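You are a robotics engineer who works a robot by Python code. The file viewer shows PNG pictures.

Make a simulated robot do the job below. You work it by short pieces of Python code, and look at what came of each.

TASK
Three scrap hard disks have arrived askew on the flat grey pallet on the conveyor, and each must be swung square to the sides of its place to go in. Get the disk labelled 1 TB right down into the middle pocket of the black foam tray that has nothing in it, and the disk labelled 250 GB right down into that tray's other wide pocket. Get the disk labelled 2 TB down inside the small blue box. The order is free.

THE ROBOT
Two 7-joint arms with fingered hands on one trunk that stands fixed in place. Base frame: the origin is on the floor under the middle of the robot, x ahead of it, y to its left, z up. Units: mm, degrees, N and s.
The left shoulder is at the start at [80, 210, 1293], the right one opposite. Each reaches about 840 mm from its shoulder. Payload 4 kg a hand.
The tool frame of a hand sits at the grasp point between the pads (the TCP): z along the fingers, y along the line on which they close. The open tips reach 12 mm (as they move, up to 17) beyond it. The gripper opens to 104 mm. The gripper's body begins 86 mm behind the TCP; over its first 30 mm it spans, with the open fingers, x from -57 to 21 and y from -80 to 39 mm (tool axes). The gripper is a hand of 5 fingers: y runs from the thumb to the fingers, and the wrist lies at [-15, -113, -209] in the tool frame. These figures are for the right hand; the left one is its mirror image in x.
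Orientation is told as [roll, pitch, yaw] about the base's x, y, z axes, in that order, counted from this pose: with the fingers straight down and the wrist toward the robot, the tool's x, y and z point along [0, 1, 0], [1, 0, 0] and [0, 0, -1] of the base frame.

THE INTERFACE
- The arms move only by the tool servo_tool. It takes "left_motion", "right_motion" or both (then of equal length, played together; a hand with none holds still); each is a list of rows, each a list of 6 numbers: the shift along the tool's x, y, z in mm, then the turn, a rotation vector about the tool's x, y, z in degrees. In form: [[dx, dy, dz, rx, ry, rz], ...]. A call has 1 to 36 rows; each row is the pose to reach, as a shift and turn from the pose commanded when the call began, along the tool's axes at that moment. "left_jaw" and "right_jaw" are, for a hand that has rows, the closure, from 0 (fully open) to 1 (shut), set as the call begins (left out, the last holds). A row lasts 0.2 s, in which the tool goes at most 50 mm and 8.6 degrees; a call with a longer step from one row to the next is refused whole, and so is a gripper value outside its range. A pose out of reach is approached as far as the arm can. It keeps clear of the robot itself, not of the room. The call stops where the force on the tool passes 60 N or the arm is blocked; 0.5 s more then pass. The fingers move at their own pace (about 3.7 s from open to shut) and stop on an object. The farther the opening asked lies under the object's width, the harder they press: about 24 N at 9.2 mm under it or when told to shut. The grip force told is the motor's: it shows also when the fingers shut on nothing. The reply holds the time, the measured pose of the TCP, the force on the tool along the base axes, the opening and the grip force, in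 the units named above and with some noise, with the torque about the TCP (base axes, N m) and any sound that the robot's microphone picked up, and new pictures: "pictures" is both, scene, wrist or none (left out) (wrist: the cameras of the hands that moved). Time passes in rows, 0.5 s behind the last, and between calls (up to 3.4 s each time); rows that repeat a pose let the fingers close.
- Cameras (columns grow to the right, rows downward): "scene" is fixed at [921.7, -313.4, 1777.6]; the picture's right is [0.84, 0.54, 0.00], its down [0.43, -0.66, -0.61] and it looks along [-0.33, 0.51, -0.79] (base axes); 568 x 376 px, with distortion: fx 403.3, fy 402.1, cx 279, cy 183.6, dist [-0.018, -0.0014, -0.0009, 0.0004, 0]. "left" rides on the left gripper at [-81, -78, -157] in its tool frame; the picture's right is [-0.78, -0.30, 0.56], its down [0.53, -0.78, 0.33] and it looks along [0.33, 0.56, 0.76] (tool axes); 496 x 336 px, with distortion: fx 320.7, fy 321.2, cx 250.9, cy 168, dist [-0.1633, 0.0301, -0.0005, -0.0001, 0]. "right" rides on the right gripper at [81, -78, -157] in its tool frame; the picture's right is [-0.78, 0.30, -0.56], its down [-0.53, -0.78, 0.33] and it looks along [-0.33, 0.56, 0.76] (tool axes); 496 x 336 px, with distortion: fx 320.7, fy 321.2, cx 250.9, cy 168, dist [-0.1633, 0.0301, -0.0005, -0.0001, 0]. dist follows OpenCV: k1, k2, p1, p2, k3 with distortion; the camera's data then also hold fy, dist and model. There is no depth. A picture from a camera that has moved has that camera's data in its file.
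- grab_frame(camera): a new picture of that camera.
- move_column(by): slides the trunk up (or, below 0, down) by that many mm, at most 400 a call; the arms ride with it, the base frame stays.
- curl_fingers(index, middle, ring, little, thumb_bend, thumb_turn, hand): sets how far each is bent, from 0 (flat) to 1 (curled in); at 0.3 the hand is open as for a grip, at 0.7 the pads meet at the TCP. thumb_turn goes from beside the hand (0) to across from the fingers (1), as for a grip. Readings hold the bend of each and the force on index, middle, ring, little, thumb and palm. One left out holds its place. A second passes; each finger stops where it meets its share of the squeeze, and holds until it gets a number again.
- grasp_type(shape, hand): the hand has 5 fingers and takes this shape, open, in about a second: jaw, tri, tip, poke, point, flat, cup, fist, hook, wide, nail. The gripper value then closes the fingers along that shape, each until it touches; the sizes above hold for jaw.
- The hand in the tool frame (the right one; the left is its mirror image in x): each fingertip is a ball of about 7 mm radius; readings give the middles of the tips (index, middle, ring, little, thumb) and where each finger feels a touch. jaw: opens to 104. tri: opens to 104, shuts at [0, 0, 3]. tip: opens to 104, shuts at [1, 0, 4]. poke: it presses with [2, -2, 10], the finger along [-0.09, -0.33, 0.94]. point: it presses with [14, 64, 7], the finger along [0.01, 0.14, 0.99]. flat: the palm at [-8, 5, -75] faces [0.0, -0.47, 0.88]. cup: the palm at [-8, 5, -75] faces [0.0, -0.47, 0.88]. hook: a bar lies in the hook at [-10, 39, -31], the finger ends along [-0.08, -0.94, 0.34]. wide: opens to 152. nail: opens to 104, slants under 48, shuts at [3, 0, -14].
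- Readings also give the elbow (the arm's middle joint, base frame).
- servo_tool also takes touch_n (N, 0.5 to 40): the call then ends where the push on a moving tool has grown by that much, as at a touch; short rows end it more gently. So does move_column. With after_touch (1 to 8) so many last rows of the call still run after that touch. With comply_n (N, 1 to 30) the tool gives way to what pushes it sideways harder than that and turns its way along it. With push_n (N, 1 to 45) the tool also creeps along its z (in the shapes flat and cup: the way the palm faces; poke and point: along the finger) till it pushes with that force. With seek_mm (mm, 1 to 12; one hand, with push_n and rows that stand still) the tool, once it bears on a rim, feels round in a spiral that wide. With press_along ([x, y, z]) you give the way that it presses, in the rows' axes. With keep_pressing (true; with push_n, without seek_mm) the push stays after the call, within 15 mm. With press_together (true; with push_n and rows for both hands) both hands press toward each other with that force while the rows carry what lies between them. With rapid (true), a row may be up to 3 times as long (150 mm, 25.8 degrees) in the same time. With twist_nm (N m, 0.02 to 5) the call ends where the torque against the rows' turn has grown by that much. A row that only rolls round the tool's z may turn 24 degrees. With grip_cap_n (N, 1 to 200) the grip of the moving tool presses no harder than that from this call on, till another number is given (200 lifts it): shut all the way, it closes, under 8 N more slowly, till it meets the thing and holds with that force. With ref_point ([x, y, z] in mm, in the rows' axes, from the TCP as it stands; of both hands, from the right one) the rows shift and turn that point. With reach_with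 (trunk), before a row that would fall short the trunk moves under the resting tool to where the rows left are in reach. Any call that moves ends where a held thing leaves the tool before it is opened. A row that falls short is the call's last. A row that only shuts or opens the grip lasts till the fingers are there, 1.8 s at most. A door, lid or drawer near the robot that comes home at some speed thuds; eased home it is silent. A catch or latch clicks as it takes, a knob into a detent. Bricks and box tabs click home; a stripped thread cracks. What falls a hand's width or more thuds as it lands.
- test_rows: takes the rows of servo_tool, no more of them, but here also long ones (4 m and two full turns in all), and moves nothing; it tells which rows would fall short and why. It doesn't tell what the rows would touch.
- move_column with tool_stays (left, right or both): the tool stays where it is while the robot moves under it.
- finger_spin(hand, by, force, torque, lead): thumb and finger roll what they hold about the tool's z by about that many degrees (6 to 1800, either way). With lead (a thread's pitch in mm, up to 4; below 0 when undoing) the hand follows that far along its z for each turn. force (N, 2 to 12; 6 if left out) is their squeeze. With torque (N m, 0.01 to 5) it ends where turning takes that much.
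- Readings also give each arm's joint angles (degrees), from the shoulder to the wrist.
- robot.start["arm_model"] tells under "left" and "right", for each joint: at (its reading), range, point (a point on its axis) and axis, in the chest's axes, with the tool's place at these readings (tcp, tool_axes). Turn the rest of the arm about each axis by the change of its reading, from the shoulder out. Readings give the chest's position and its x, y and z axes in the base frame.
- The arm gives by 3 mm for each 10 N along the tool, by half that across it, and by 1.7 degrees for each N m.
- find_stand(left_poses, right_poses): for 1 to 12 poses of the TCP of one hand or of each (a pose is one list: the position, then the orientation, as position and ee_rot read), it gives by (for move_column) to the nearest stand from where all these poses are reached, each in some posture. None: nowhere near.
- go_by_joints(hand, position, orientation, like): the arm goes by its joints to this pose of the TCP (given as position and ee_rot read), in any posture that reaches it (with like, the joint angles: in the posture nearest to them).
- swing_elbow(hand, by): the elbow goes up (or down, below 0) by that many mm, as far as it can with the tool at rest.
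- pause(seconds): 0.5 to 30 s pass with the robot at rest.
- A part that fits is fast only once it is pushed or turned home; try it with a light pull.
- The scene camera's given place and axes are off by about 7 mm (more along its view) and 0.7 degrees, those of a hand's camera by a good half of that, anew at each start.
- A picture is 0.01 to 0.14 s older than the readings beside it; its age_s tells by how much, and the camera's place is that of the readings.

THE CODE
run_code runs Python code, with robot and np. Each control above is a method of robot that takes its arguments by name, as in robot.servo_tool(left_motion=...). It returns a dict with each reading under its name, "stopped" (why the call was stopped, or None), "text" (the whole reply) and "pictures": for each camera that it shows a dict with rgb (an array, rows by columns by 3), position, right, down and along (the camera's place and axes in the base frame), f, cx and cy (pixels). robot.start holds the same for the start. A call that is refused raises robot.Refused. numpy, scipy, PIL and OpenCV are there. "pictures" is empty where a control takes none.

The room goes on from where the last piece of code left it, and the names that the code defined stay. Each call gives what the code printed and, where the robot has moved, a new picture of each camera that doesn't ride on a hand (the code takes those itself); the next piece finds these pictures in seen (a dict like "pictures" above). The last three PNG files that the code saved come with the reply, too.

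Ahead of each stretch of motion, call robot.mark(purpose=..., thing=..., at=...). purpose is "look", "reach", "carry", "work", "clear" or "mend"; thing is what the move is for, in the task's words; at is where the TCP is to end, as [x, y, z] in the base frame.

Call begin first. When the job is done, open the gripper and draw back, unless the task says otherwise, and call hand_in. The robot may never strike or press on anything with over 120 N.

Request:
begin()

```text
The code runs in /workdir/runs/start0.
clock: 0.0
left_position: [290.2, 353.2, 1195.1]
left_ee_rot: [-0.1, 0.1, 0.1]
left_wrist_force: [0.1, -0.2, 0.3]
left_wrist_torque: [0.01, -0.03, 0.0]
left_opening: 103.8
left_grip_force: 0.1
left_shape: jaw
left_bend: [0.3, 0.3, 0.3, 0.3, 0.3, 0.97]
left_finger forces: [0.0, 0.1, 0.0, 0.0, 0.1, 0.0]
left_fingertips: [[-5.7, 58.0, 2.6], [11.1, 59.2, 4.4], [28.1, 59.4, -0.1], [42.4, 56.5, -19.0], [-0.6, -59.2, 2.0]]
left_joint angles: [-84.5, -66.5, 146.1, 130.5, 89.3, -113.3, 19.3]
left_elbow: [43.1, 478.3, 1158.2]
right_position: [589.5, 55.9, 1184.4]
right_ee_rot: [-0.1, 0.1, 0.1]
right_wrist_force: [0.3, -0.7, 0.7]
right_wrist_torque: [-0.01, -0.02, -0.01]
right_opening: 103.5
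right_grip_force: 0.0
right_shape: jaw
right_bend: [0.3, 0.3, 0.3, 0.3, 0.3, 0.97]
right_finger forces: [0.1, 0.1, 0.0, 0.0, 0.0, 0.0]
right_fingertips: [[5.9, 58.5, 2.5], [-11.6, 59.2, 3.7], [-27.5, 59.0, 0.3], [-43.2, 57.4, -19.1], [0.1, -59.0, 2.1]]
right_joint angles: [-11.6, 75.3, -38.4, 67.7, 17.5, -103.1, 43.8]
right_elbow: [361.2, -164.7, 1205.2]
trunk travel left (down, up): [-668.0, 172.0]
chest position: [3.8, 2.2, 1293.4]
chest axes: [[1.0, 0.0, -0.0022], [0.0, 1.0, -0.0015], [0.0022, 0.0015, 1.0]]
at 0 s; pictures: scene
```

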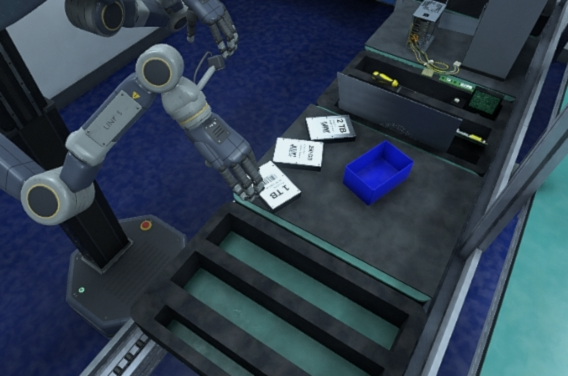

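```python
from PIL import Image
import cv2
print(robot.start.keys())
print(robot.start['arm_model'])
def save(p,name,s=2,crop=None):
    im=Image.fromarray(p['rgb'] if isinstance(p,dict) else p)
    if crop: im=im.crop(crop)
    im=im.resize((int(im.width*s),int(im.height*s)),Image.BICUBIC); im.save(name)
P={}
for c in ['scene','left','right']:
    r=robot.grab_frame(camera=c)
    P[c]=r['pictures'][c]
    print({k:v for k,v in P[c].items() if k!='rgb'})
    save(P[c],c+'.png',2.5)
```

```text
dict_keys(['stopped', 'text', 'clock', 'left_position', 'left_ee_rot', 'left_wrist_force', 'left_wrist_torque', 'left_opening', 'left_grip_force', 'left_shape', 'left_bend', 'left_finger forces', 'left_fingertips', 'left_joint angles', 'left_elbow', 'right_position', 'right_ee_rot', 'right_wrist_force', 'right_wrist_torque', 'right_opening', 'right_grip_force', 'right_shape', 'right_bend', 'right_finger forces', 'right_fingertips', 'right_joint angles', 'right_elbow', 'trunk travel left (down, up)', 'chest position', 'chest axes', 'pictures', 'arm_model'])
{'left': {'at': [-84.5, -66.49, 146.1, 130.55, 89.3, -113.26, 19.27], 'range': [[-107.0, 107.0], [-66.0, 124.0], [-147.0, 147.0], [2.0, 147.0], [-164.0, 164.0], [-115.0, 115.0], [-172.0, 172.0]], 'point': [[77.0, 208.0, 70.6], [77.1, 208.1, 0.6], [69.3, 290.3, -35.2], [40.6, 474.5, -134.0], [78.6, 426.5, -57.4], [171.0, 364.6, 113.6], [213.3, 364.7, 57.8]], 'axis': [[-0.0022, -0.0015, 1.0], [-0.9954, -0.0959, -0.0023], [0.087, -0.9134, 0.3977], [0.8487, -0.1411, -0.5097], [-0.453, 0.3035, -0.8382], [-0.2626, -0.944, -0.1999], [-0.6038, -0.0009, 0.7971]], 'slides': [False, False, False, False, False, False, False], 'tcp': [285.0, 349.8, -95.4], 'tool_axes': [[-0.0005, 1.0, 0.0007], [1.0, 0.0005, 0.0025], [0.0025, 0.0007, -1.0]]},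 'right': {'at': [-11.57, 75.31, -38.43, 67.68, 17.48, -103.08, 43.78], 'range': [[-107.0, 107.0], [-66.0, 124.0], [-147.0, 147.0], [2.0, 147.0], [-164.0, 164.0], [-115.0, 115.0], [-172.0, 172.0]], 'point': [[77.0, -212.0, 70.0], [77.1, -211.9, 0.0], [162.5, -194.4, -22.6], [360.2, -166.5, -90.6], [383.9, -100.6, -21.9], [470.2, 36.7, 101.8], [512.5, 36.8, 46.1]], 'axis': [[0.0022, 0.0015, -1.0], [0.2005, -0.9797, -0.001], [0.9482, 0.1943, -0.2512], [0.3102, -0.7367, 0.6009], [0.4232, 0.673, 0.6066], [0.5515, -0.7226, 0.4169], [0.6044, 0.0017, -0.7967]], 'slides': [False, False, False, False, False, False, False], 'tcp': [584.3, 52.1, -107.0], 'tool_axes': [[-0.0004, 1.0, 0.0019], [1.0, 0.0004, 0.0033], [0.0033, 0.0019, -1.0]]}}
{'position': array([ 921.7, -313.4, 1777.6]), 'right': array([0.8393, 0.5436, 0.    ]), 'down': array([ 0.43  , -0.6639, -0.6119]), 'along': array([-0.3326,  0.5136, -0.791 ]), 'f': 403.3, 'cx': 279.0, 'cy': 183.6, 'fy': 402.1, 'dist': array([-0.018 , -0.0014, -0.0009,  0.0004,  0.    ]), 'model': 'radial', 'age_s': 0.04}
{'position': array([ 212.7,  271.8, 1351.9]), 'right': array([-0.2969, -0.7771, -0.555 ]), 'down': array([-0.778 ,  0.5339, -0.3313]), 'along': array([ 0.5537,  0.3333, -0.7631]), 'f': 320.7, 'cx': 250.9, 'cy': 168.0, 'fy': 321.2, 'dist': array([-1.633e-01,  3.010e-02, -5.000e-04, -1.000e-04,  0.000e+00]), 'model': 'radial', 'age_s': 0.036}
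{'position': array([ 512.8,  137.4, 1341.3]), 'right': array([ 0.2974, -0.7749,  0.5577]), 'down': array([-0.7769, -0.5359, -0.3304]), 'along': array([ 0.5549, -0.335 , -0.7614]), 'f': 320.7, 'cx': 250.9, 'cy': 168.0, 'fy': 321.2, 'dist': array([-1.633e-01,  3.010e-02, -5.000e-04, -1.000e-04,  0.000e+00]), 'model': 'radial', 'age_s': 0.038}
at 0 s; pictures: scene.png, left.png, right.png
```

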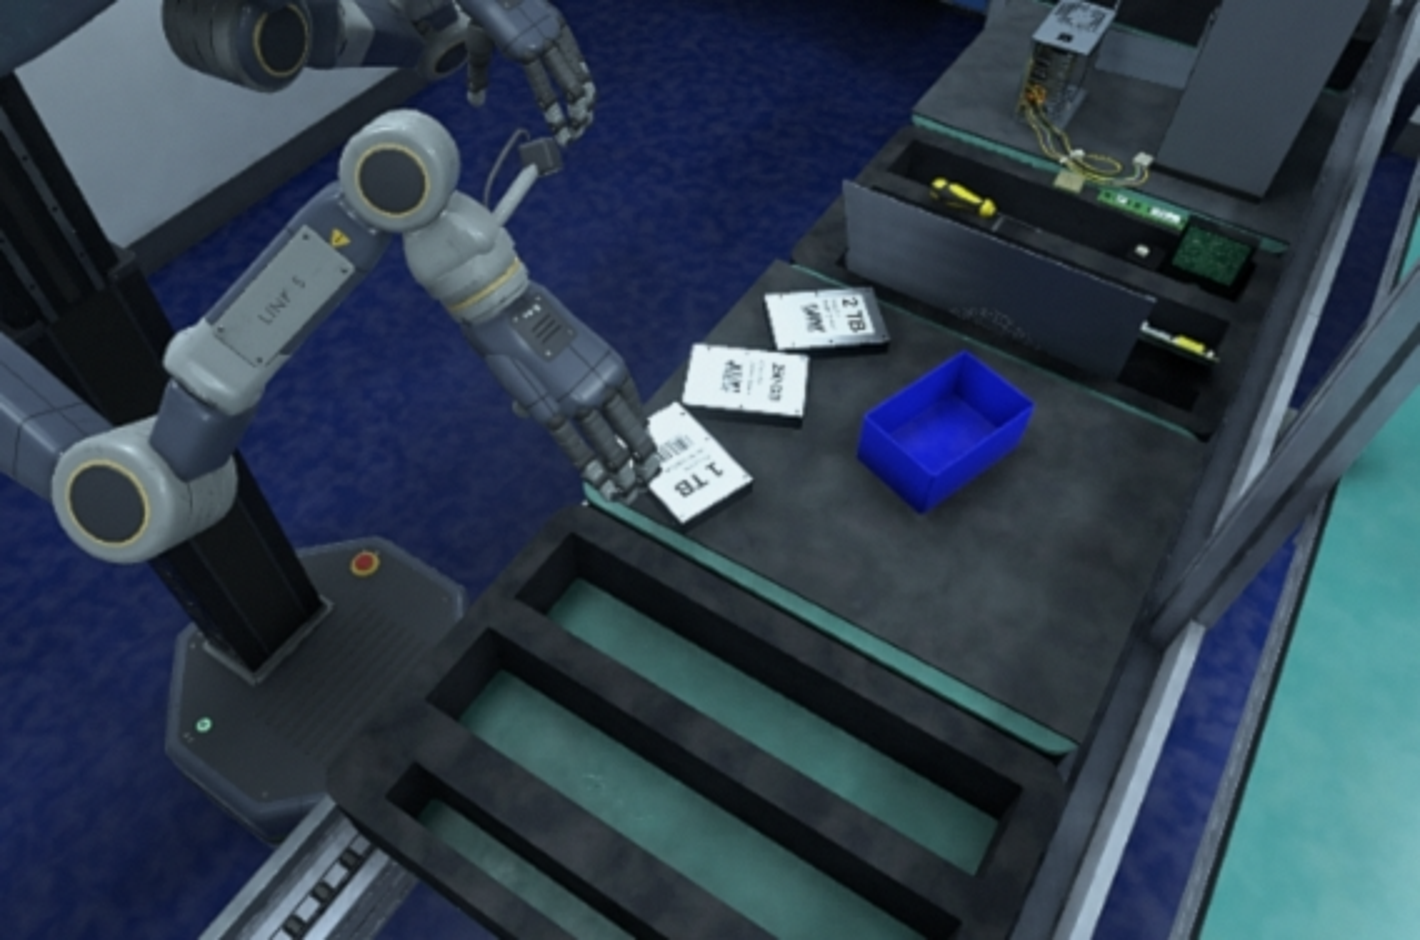

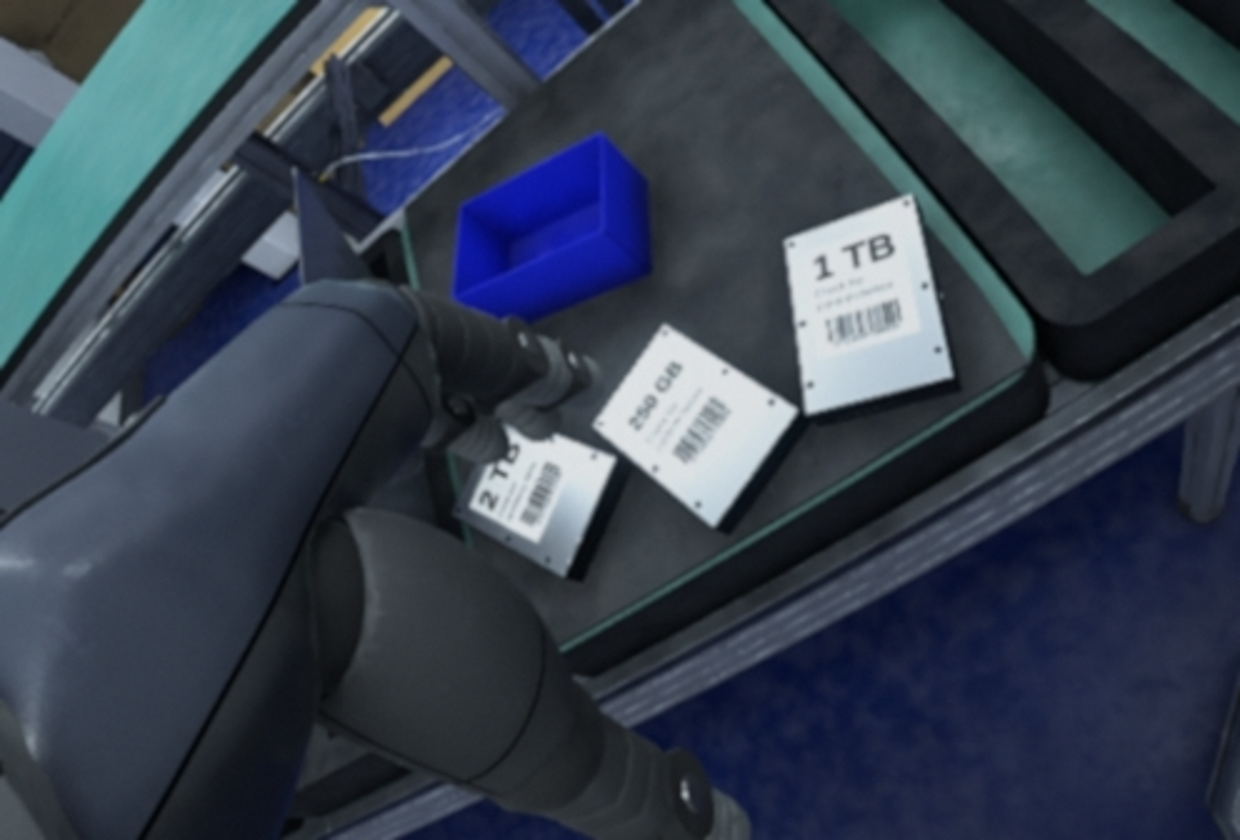

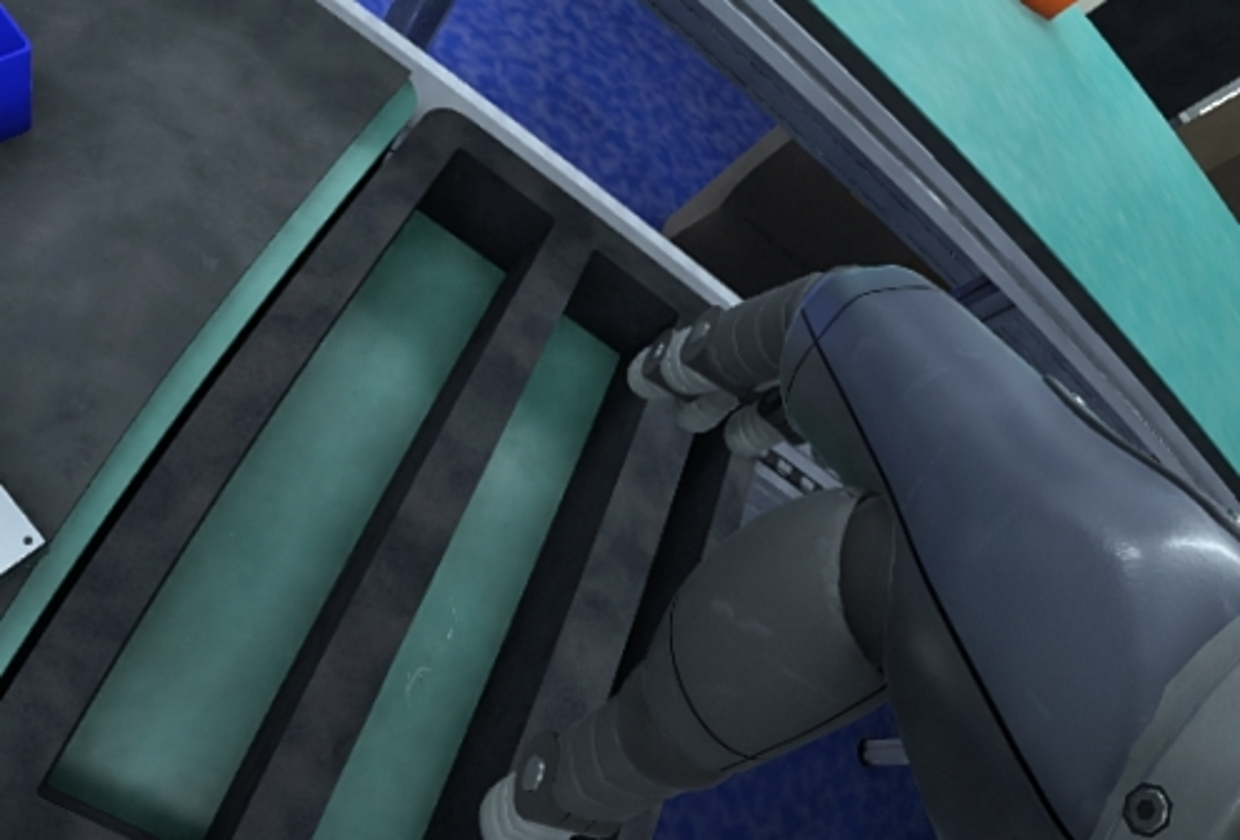

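```python
def grab(c,n=6):
    L=[robot.grab_frame(camera=c)['pictures'][c] for i in range(n)]
    p=dict(L[-1]); p['rgb']=np.clip(np.mean([l['rgb'].astype(float) for l in L],0)+.5,0,255).astype(np.uint8)
    for k in ['position','right','down','along']: p[k]=np.mean([l[k] for l in L],0)
    return p
def KD(p):
    return np.array([[p['f'],0,p['cx']],[0,p['fy'],p['cy']],[0,0,1.]]),np.array(p['dist'],float)
def Rc(p):
    R=np.array([p['right'],p['down'],p['along']]).T
    u,s,v=np.linalg.svd(R); return u@v
def ray(p,uv):
    K,D=KD(p)
    n=cv2.undistortPointsIter(np.array([[uv]],float),K,D,None,None,(cv2.TERM_CRITERIA_COUNT|cv2.TERM_CRITERIA_EPS,100,1e-9))[0,0]
    d=Rc(p)@np.array([n[0],n[1],1]); return np.array(p['position'],float),d/np.linalg.norm(d)
def onz(p,uv,z):
    o,d=ray(p,uv); return o+d*(z-o[2])/d[2]
def proj(p,X):
    K,D=KD(p); X=np.atleast_2d(np.array(X,float)); Y=(X-p['position'])@Rc(p)
    return cv2.projectPoints(Y.reshape(-1,1,3),np.zeros(3),np.zeros(3),K,D)[0].reshape(-1,2)
def tri(*obs):
    A=np.zeros((3,3));b=np.zeros(3);rs=[]
    for p,uv in obs:
        o,d=ray(p,uv);M=np.eye(3)-np.outer(d,d);A+=M;b+=M@o;rs.append((o,M))
    X=np.linalg.solve(A,b); return X,[round(np.linalg.norm(M@(X-o)),1) for o,M in rs]
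from PIL import ImageDraw
def zoom(p,name,box,s,gamma=1.0,pts=None,lines=None,step=10):
    a=p['rgb'].astype(float)/255; a=(a**gamma*255).astype(np.uint8)
    im=Image.fromarray(a).crop(box); im=im.resize((int(im.width*s),int(im.height*s)),Image.BICUBIC)
    d=ImageDraw.Draw(im)
    T=lambda q:((q[0]-box[0]+.5)*s,(q[1]-box[1]+.5)*s)
    for x in range(-(-box[0]//step)*step,box[2],step):
        X=T((x,0))[0]; d.line([(X,0),(X,8)],fill=(255,255,0)); d.text((X+2,8),str(x),fill=(255,255,0))
    for y in range(-(-box[1]//step)*step,box[3],step):
        Y=T((0,y))[1]; d.line([(0,Y),(8,Y)],fill=(255,255,0)); d.text((10,Y-5),str(y),fill=(255,255,0))
    for x in range(-(-box[0]//step)*step,box[2],step):
        for y in range(-(-box[1]//step)*step,box[3],step):
            X,Y=T((x,y)); d.point((X,Y),fill=(255,255,0))
    for q in (pts if pts is not None else []):
        X,Y=T(q); d.ellipse([X-2,Y-2,X+2,Y+2],outline=(255,0,0))
    for l in (lines or []):
        d.line([T(q) for q in l],fill=(255,0,0))
    im.save(name)
np.set_printoptions(precision=1,suppress=True)
P={c:grab(c) for c in ['scene','left','right']}
P0=P
zoom(P['scene'],'a.png',(230,100,430,220),7,0.7)
zoom(P['left'],'b.png',(170,40,410,250),5.5,0.7)
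print(robot.grab_frame(camera='scene')['text'])
```

```text
taken
at 0 s; pictures: a.png, b.png
```

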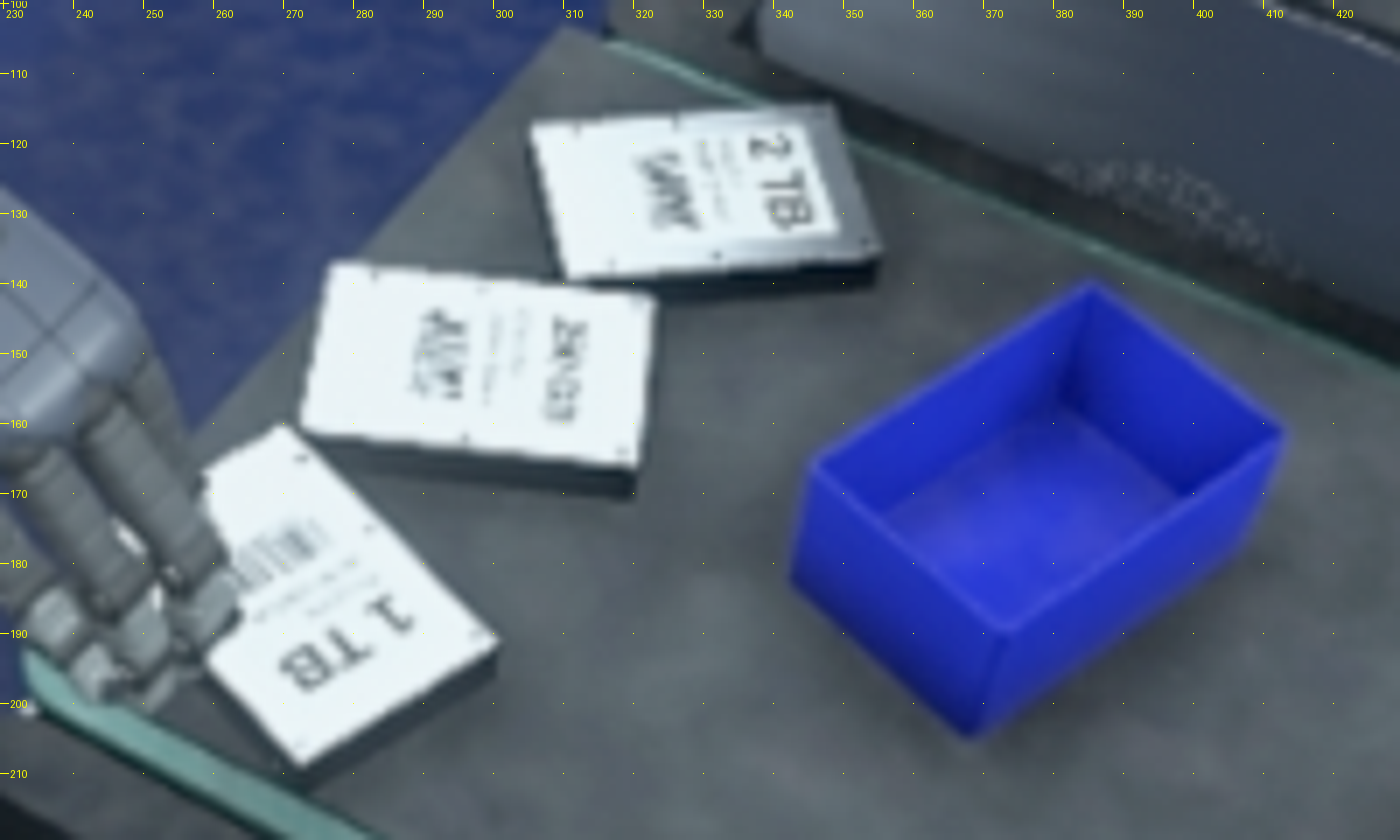

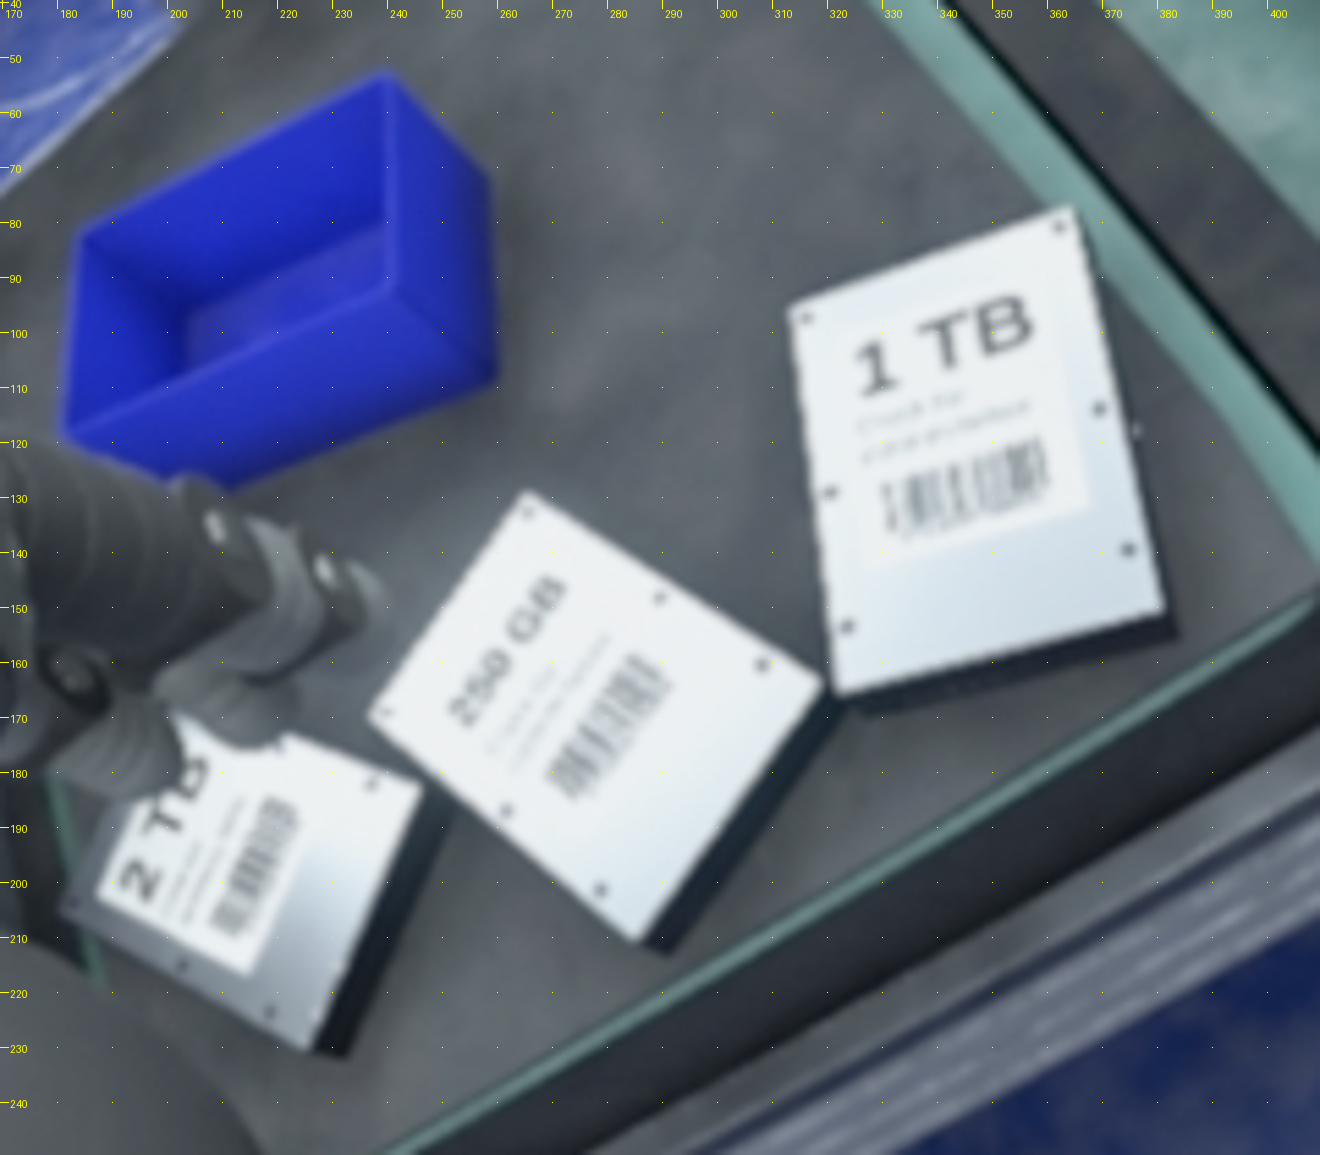

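```python
S=lambda x,y:(x/7+229.5,y/7+99.5)
Lf=lambda x,y:(x/5.5+169.5,y/5.5+39.5)
obs={'1TL':(S(500,642),Lf(786,306)),'1TR':(S(303,768),Lf(1073,204)),'1BL':(S(283,424),Lf(836,696)),
'gTL':(S(657,297),Lf(366,716)),'gTR':(S(637,467),Lf(527,489)),'gBL':(S(331,261),Lf(637,943)),'gBR':(S(300,430),Lf(825,682)),
'2TL':(S(832,102),Lf(58,910)),'2BL':(S(529,123),Lf(308,1050)),'2BR':(S(568,281),Lf(424,786)),
'bx_nl':(S(1093,281),Lf(60,438)),'bx_fl':(S(1287,431),Lf(77,234)),'bx_fr':(S(1005,632),Lf(388,68)),'bx_nr':(S(811,464),Lf(393,291)),
'bb_nr':(S(790,580),Lf(499,379)),'bb_fr':(S(970,741),Lf(490,180))}
X={}
for k,(a,b) in obs.items():
    X[k],e=tri((P['scene'],a),(P['left'],b)); print(k,X[k],e)
for a,b in [('1TL','1TR'),('1TL','1BL'),('gTL','gTR'),('gBL','gBR'),('gTL','gBL'),('gTR','gBR'),('2TL','2BL'),('2BL','2BR'),('bx_nl','bx_fl'),('bx_nr','bx_fr'),('bx_nl','bx_nr'),('bx_fl','bx_fr')]:
    d=X[a]-X[b];print(a,b,np.linalg.norm(d).round(1),np.degrees(np.arctan2(d[1],d[0])).round(1))
zoom(P['scene'],'a.png',(120,180,450,376),4.4,0.55,step=20)
zoom(P['right'],'b.png',(0,20,330,336),4,0.55,step=20)
zoom(P['left'],'c.png',(290,0,496,190),6,0.55,step=20)
```

```text
1TL [610.5 297.5 873. ] [np.float64(11.8), np.float64(11.8)]
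1TR [578.2 202.8 870.8] [np.float64(10.7), np.float64(10.7)]
1BL [472.7 347.  872.1] [np.float64(11.6), np.float64(11.6)]
gTL [568.4 499.4 874.3] [np.float64(12.1), np.float64(12.1)]
gTR [610.4 408.5 874.1] [np.float64(12.4), np.float64(12.4)]
gBL [436.3 438.2 873.5] [np.float64(11.0), np.float64(11.0)]
gBR [479.9 348.6 870.8] [np.float64(11.1), np.float64(11.1)]
2TL [574.9 653.7 877.3] [np.float64(12.8), np.float64(12.8)]
2BL [464.2 562.1 876.6] [np.float64(11.3), np.float64(11.3)]
2BR [530.  487.8 872.6] [np.float64(12.1), np.float64(12.1)]
bx_nl [736.1 564.  925.1] [np.float64(12.6), np.float64(12.6)]
bx_fl [836.4 529.5 925.2] [np.float64(13.2), np.float64(13.2)]
bx_fr [785.2 372.7 924.8] [np.float64(12.0), np.float64(12.0)]
bx_nr [683.9 409.3 922.2] [np.float64(11.6), np.float64(11.6)]
bb_nr [686.1 408.  849.5] [np.float64(12.1), np.float64(12.1)]
bb_fr [784.7 375.  847.7] [np.float64(11.8), np.float64(11.8)]
1TL 1TR 100.0 71.1
1TL 1BL 146.5 -19.8
gTL gTR 100.2 114.8
gBL gBR 99.6 115.9
gTL gBL 145.5 24.9
gTR gBR 143.6 24.7
2TL 2BL 143.7 39.6
2BL 2BR 99.2 131.5
bx_nl bx_fl 106.0 161.0
bx_nr bx_fr 107.8 160.2
bx_nl bx_nr 163.3 71.3
bx_fl bx_fr 165.0 71.9
at 0 s; pictures: a.png, b.png, c.png
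```

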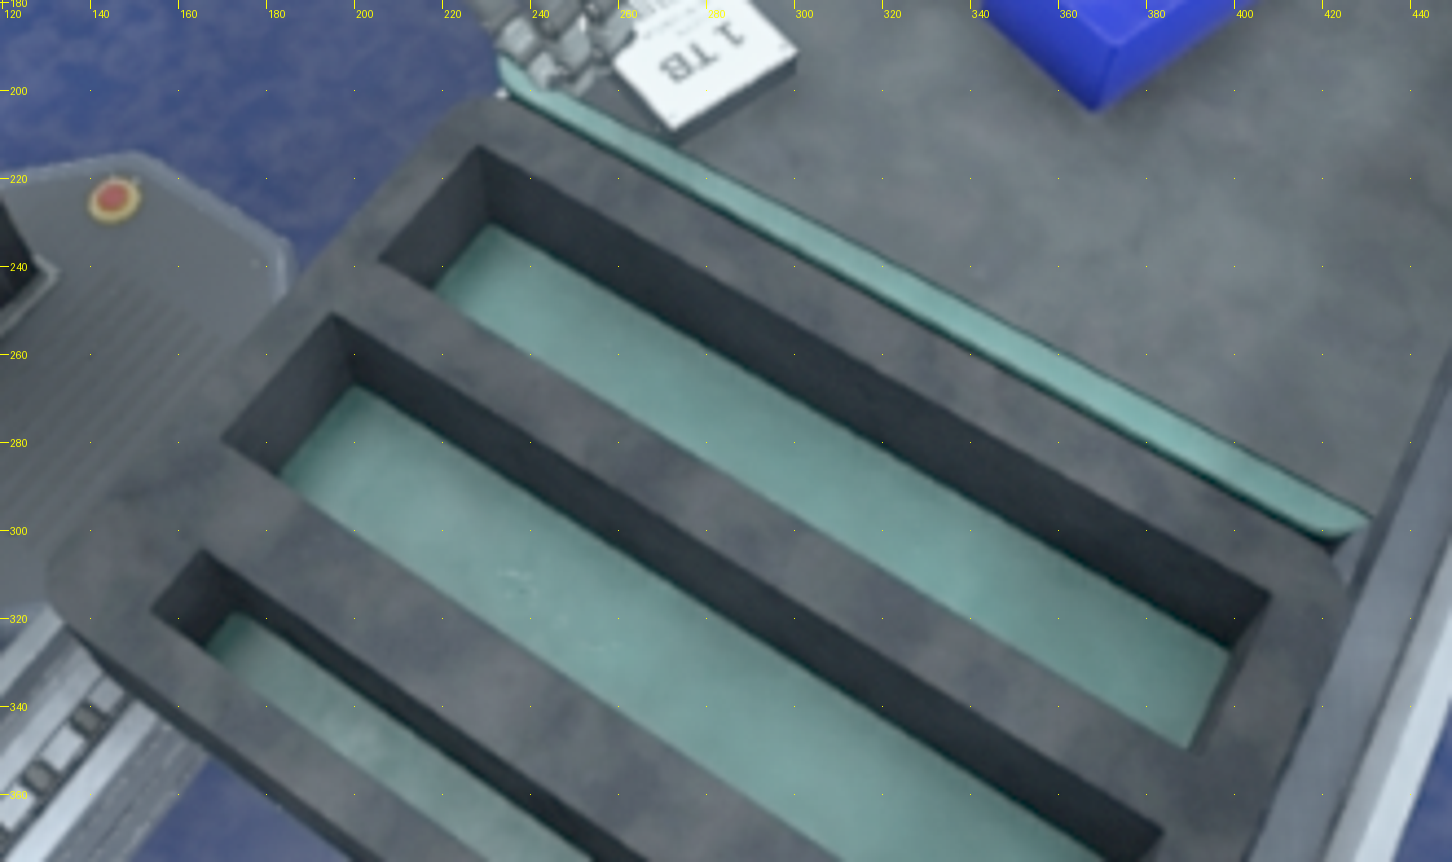

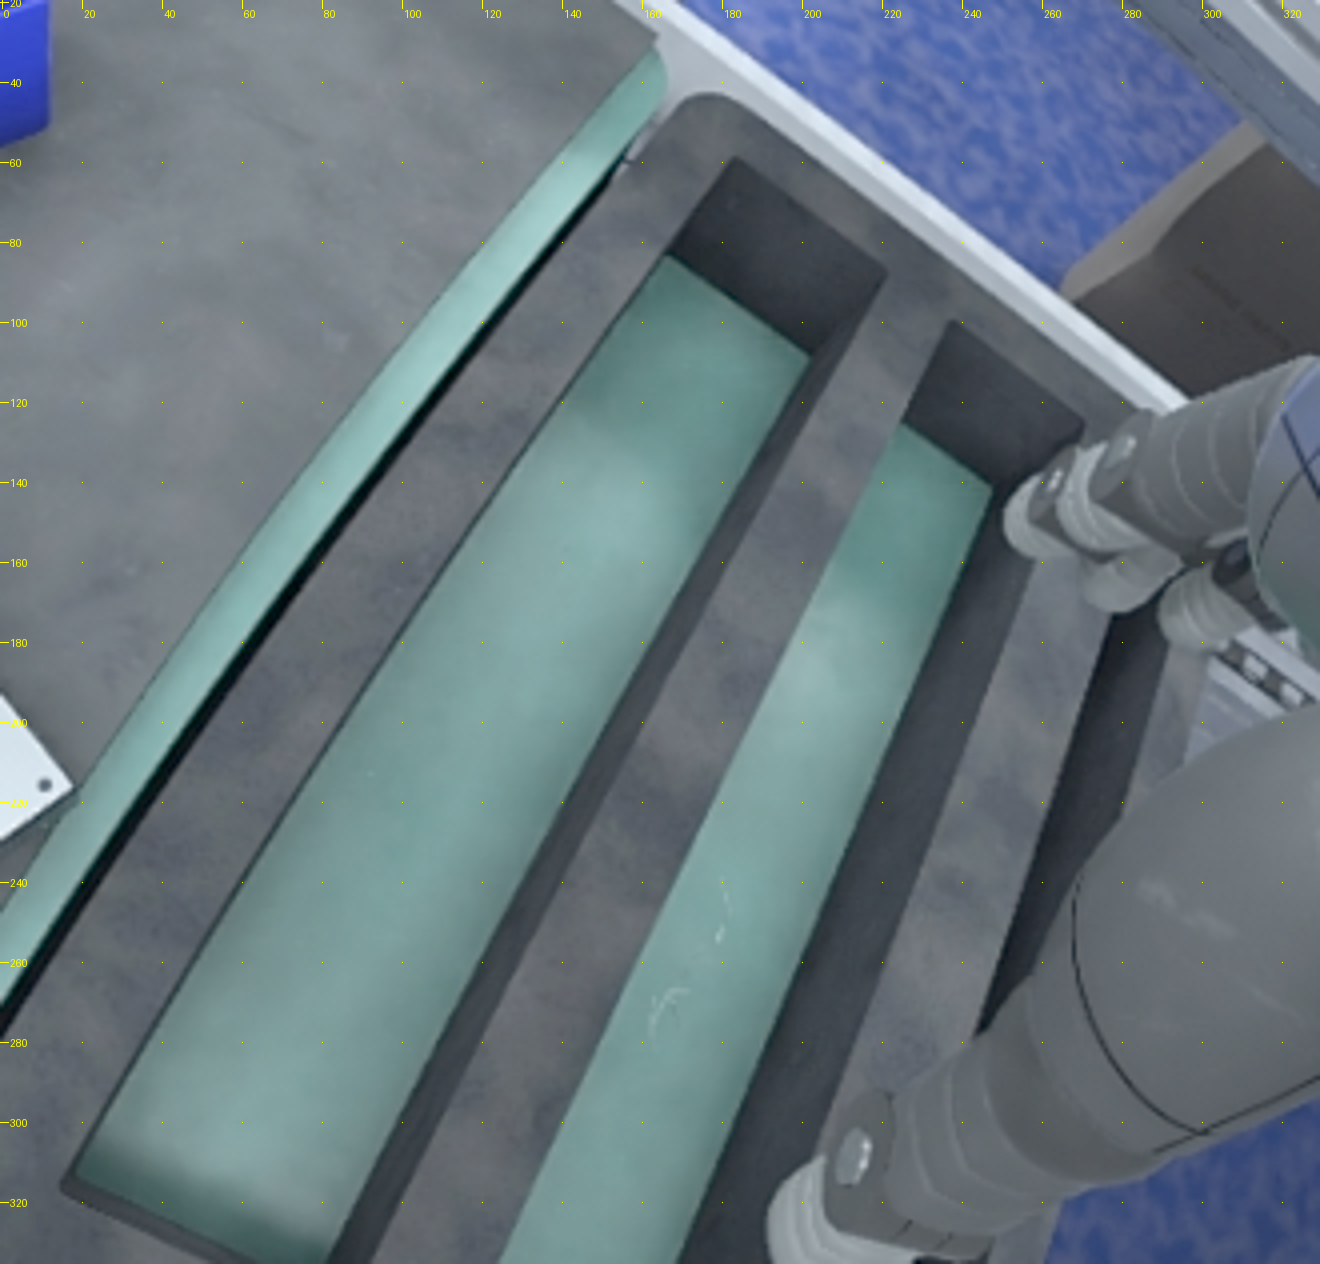

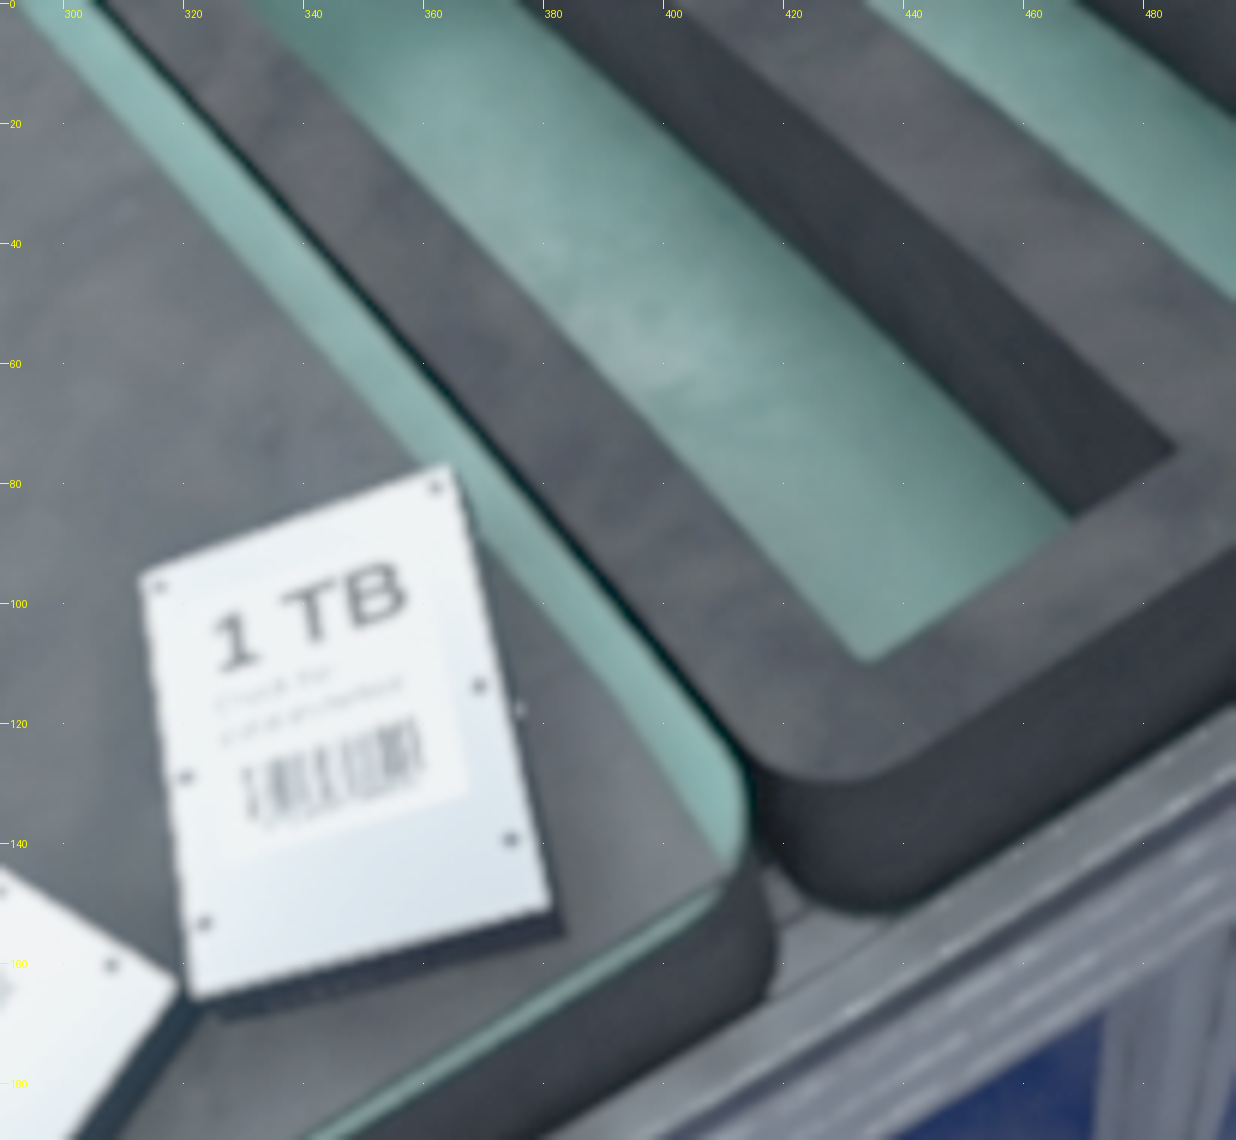

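```python
S2=lambda x,y:(x/4.4+119.5,y/4.4+179.5)
R2=lambda x,y:(x/4-.5,y/4+19.5)
L2=lambda x,y:(x/6+289.5,y/6-.5)
O={k:{'scene':a,'left':b} for k,(a,b) in obs.items()}
O['1TR']['right']=R2(75,789)
O['bb_fr']['right']=R2(50,125)
O['A_nl']={'scene':S2(479,144),'right':R2(59,1188),'left':L2(866,666)}
O['A_nr']={'scene':S2(378,259),'left':L2(1180,451)}
O['A_fl']={'scene':S2(1272,596),'right':R2(735,155)}
O['A_fr']={'scene':S2(1200,757),'right':R2(888,271)}
O['B_fl']={'scene':S2(1164,830),'right':R2(953,319)}
O['Ab_nl']={'scene':S2(492,223),'right':R2(73,1172)}
O['Ab_fl']={'scene':S2(1229,651),'right':R2(667,253)}
for k,o in O.items():
    Xk,e=tri(*[(P[c],uv) for c,uv in o.items()]); X[k]=Xk; print(k,Xk,[float(x) for x in e],list(o))
zoom(P['scene'],'a.png',(170,0,290,210),5.5,0.6)
zoom(P['right'],'b.png',(170,100,350,336),5,0.6,pts=proj(P['right'],[np.array(robot.start['right_position'])+np.array([t[1],t[0],-t[2]]) for t in robot.start['right_fingertips']]))
tips=[np.array(robot.start[h+'_position'])+np.array([t[1],t[0],-t[2]]) for h in ['left','right'] for t in robot.start[h+'_fingertips']]
zoom(P['scene'],'a.png',(170,0,290,210),6,0.6,pts=proj(P['scene'],tips))
zoom(P['left'],'c.png',(150,100,330,336),5,0.6,pts=proj(P['left'],tips[:5]))
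```

```text
1TL [610.5 297.5 873. ] [11.8, 11.8] ['scene', 'left']
1TR [579.3 205.5 870.9] [13.4, 8.0, 5.6] ['scene', 'left', 'right']
1BL [472.7 347.  872.1] [11.6, 11.6] ['scene', 'left']
gTL [568.4 499.4 874.3] [12.1, 12.1] ['scene', 'left']
gTR [610.4 408.5 874.1] [12.4, 12.4] ['scene', 'left']
gBL [436.3 438.2 873.5] [11.0, 11.0] ['scene', 'left']
gBR [479.9 348.6 870.8] [11.1, 11.1] ['scene', 'left']
2TL [574.9 653.7 877.3] [12.8, 12.8] ['scene', 'left']
2BL [464.2 562.1 876.6] [11.3, 11.3] ['scene', 'left']
2BR [530.  487.8 872.6] [12.1, 12.1] ['scene', 'left']
bx_nl [736.1 564.  925.1] [12.6, 12.6] ['scene', 'left']
bx_fl [836.4 529.5 925.2] [13.2, 13.2] ['scene', 'left']
bx_fr [785.2 372.7 924.8] [12.0, 12.0] ['scene', 'left']
bx_nr [683.9 409.3 922.2] [11.6, 11.6] ['scene', 'left']
bb_nr [686.1 408.  849.5] [12.1, 12.1] ['scene', 'left']
bb_fr [786.7 376.  850.2] [14.6, 9.3, 6.1] ['scene', 'left', 'right']
A_nl [468.3 146.8 833.8] [12.5, 5.8, 6.8] ['scene', 'right', 'left']
A_nr [467.7  41.9 836.6] [9.1, 9.1] ['scene', 'left']
A_fl [1001.2  142.   841.9] [10.9, 10.9] ['scene', 'right']
A_fr [1002.6   42.8  840.5] [9.9, 9.9] ['scene', 'right']
B_fl [1001.6   -0.6  842.6] [9.6, 9.6] ['scene', 'right']
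Ab_nl [463.7 146.2 728.1] [9.6, 9.6] ['scene', 'right']
Ab_fl [1000.5  142.9  746.5] [10.8, 10.8] ['scene', 'right']
at 0 s; pictures: b.png, a.png, c.png
```

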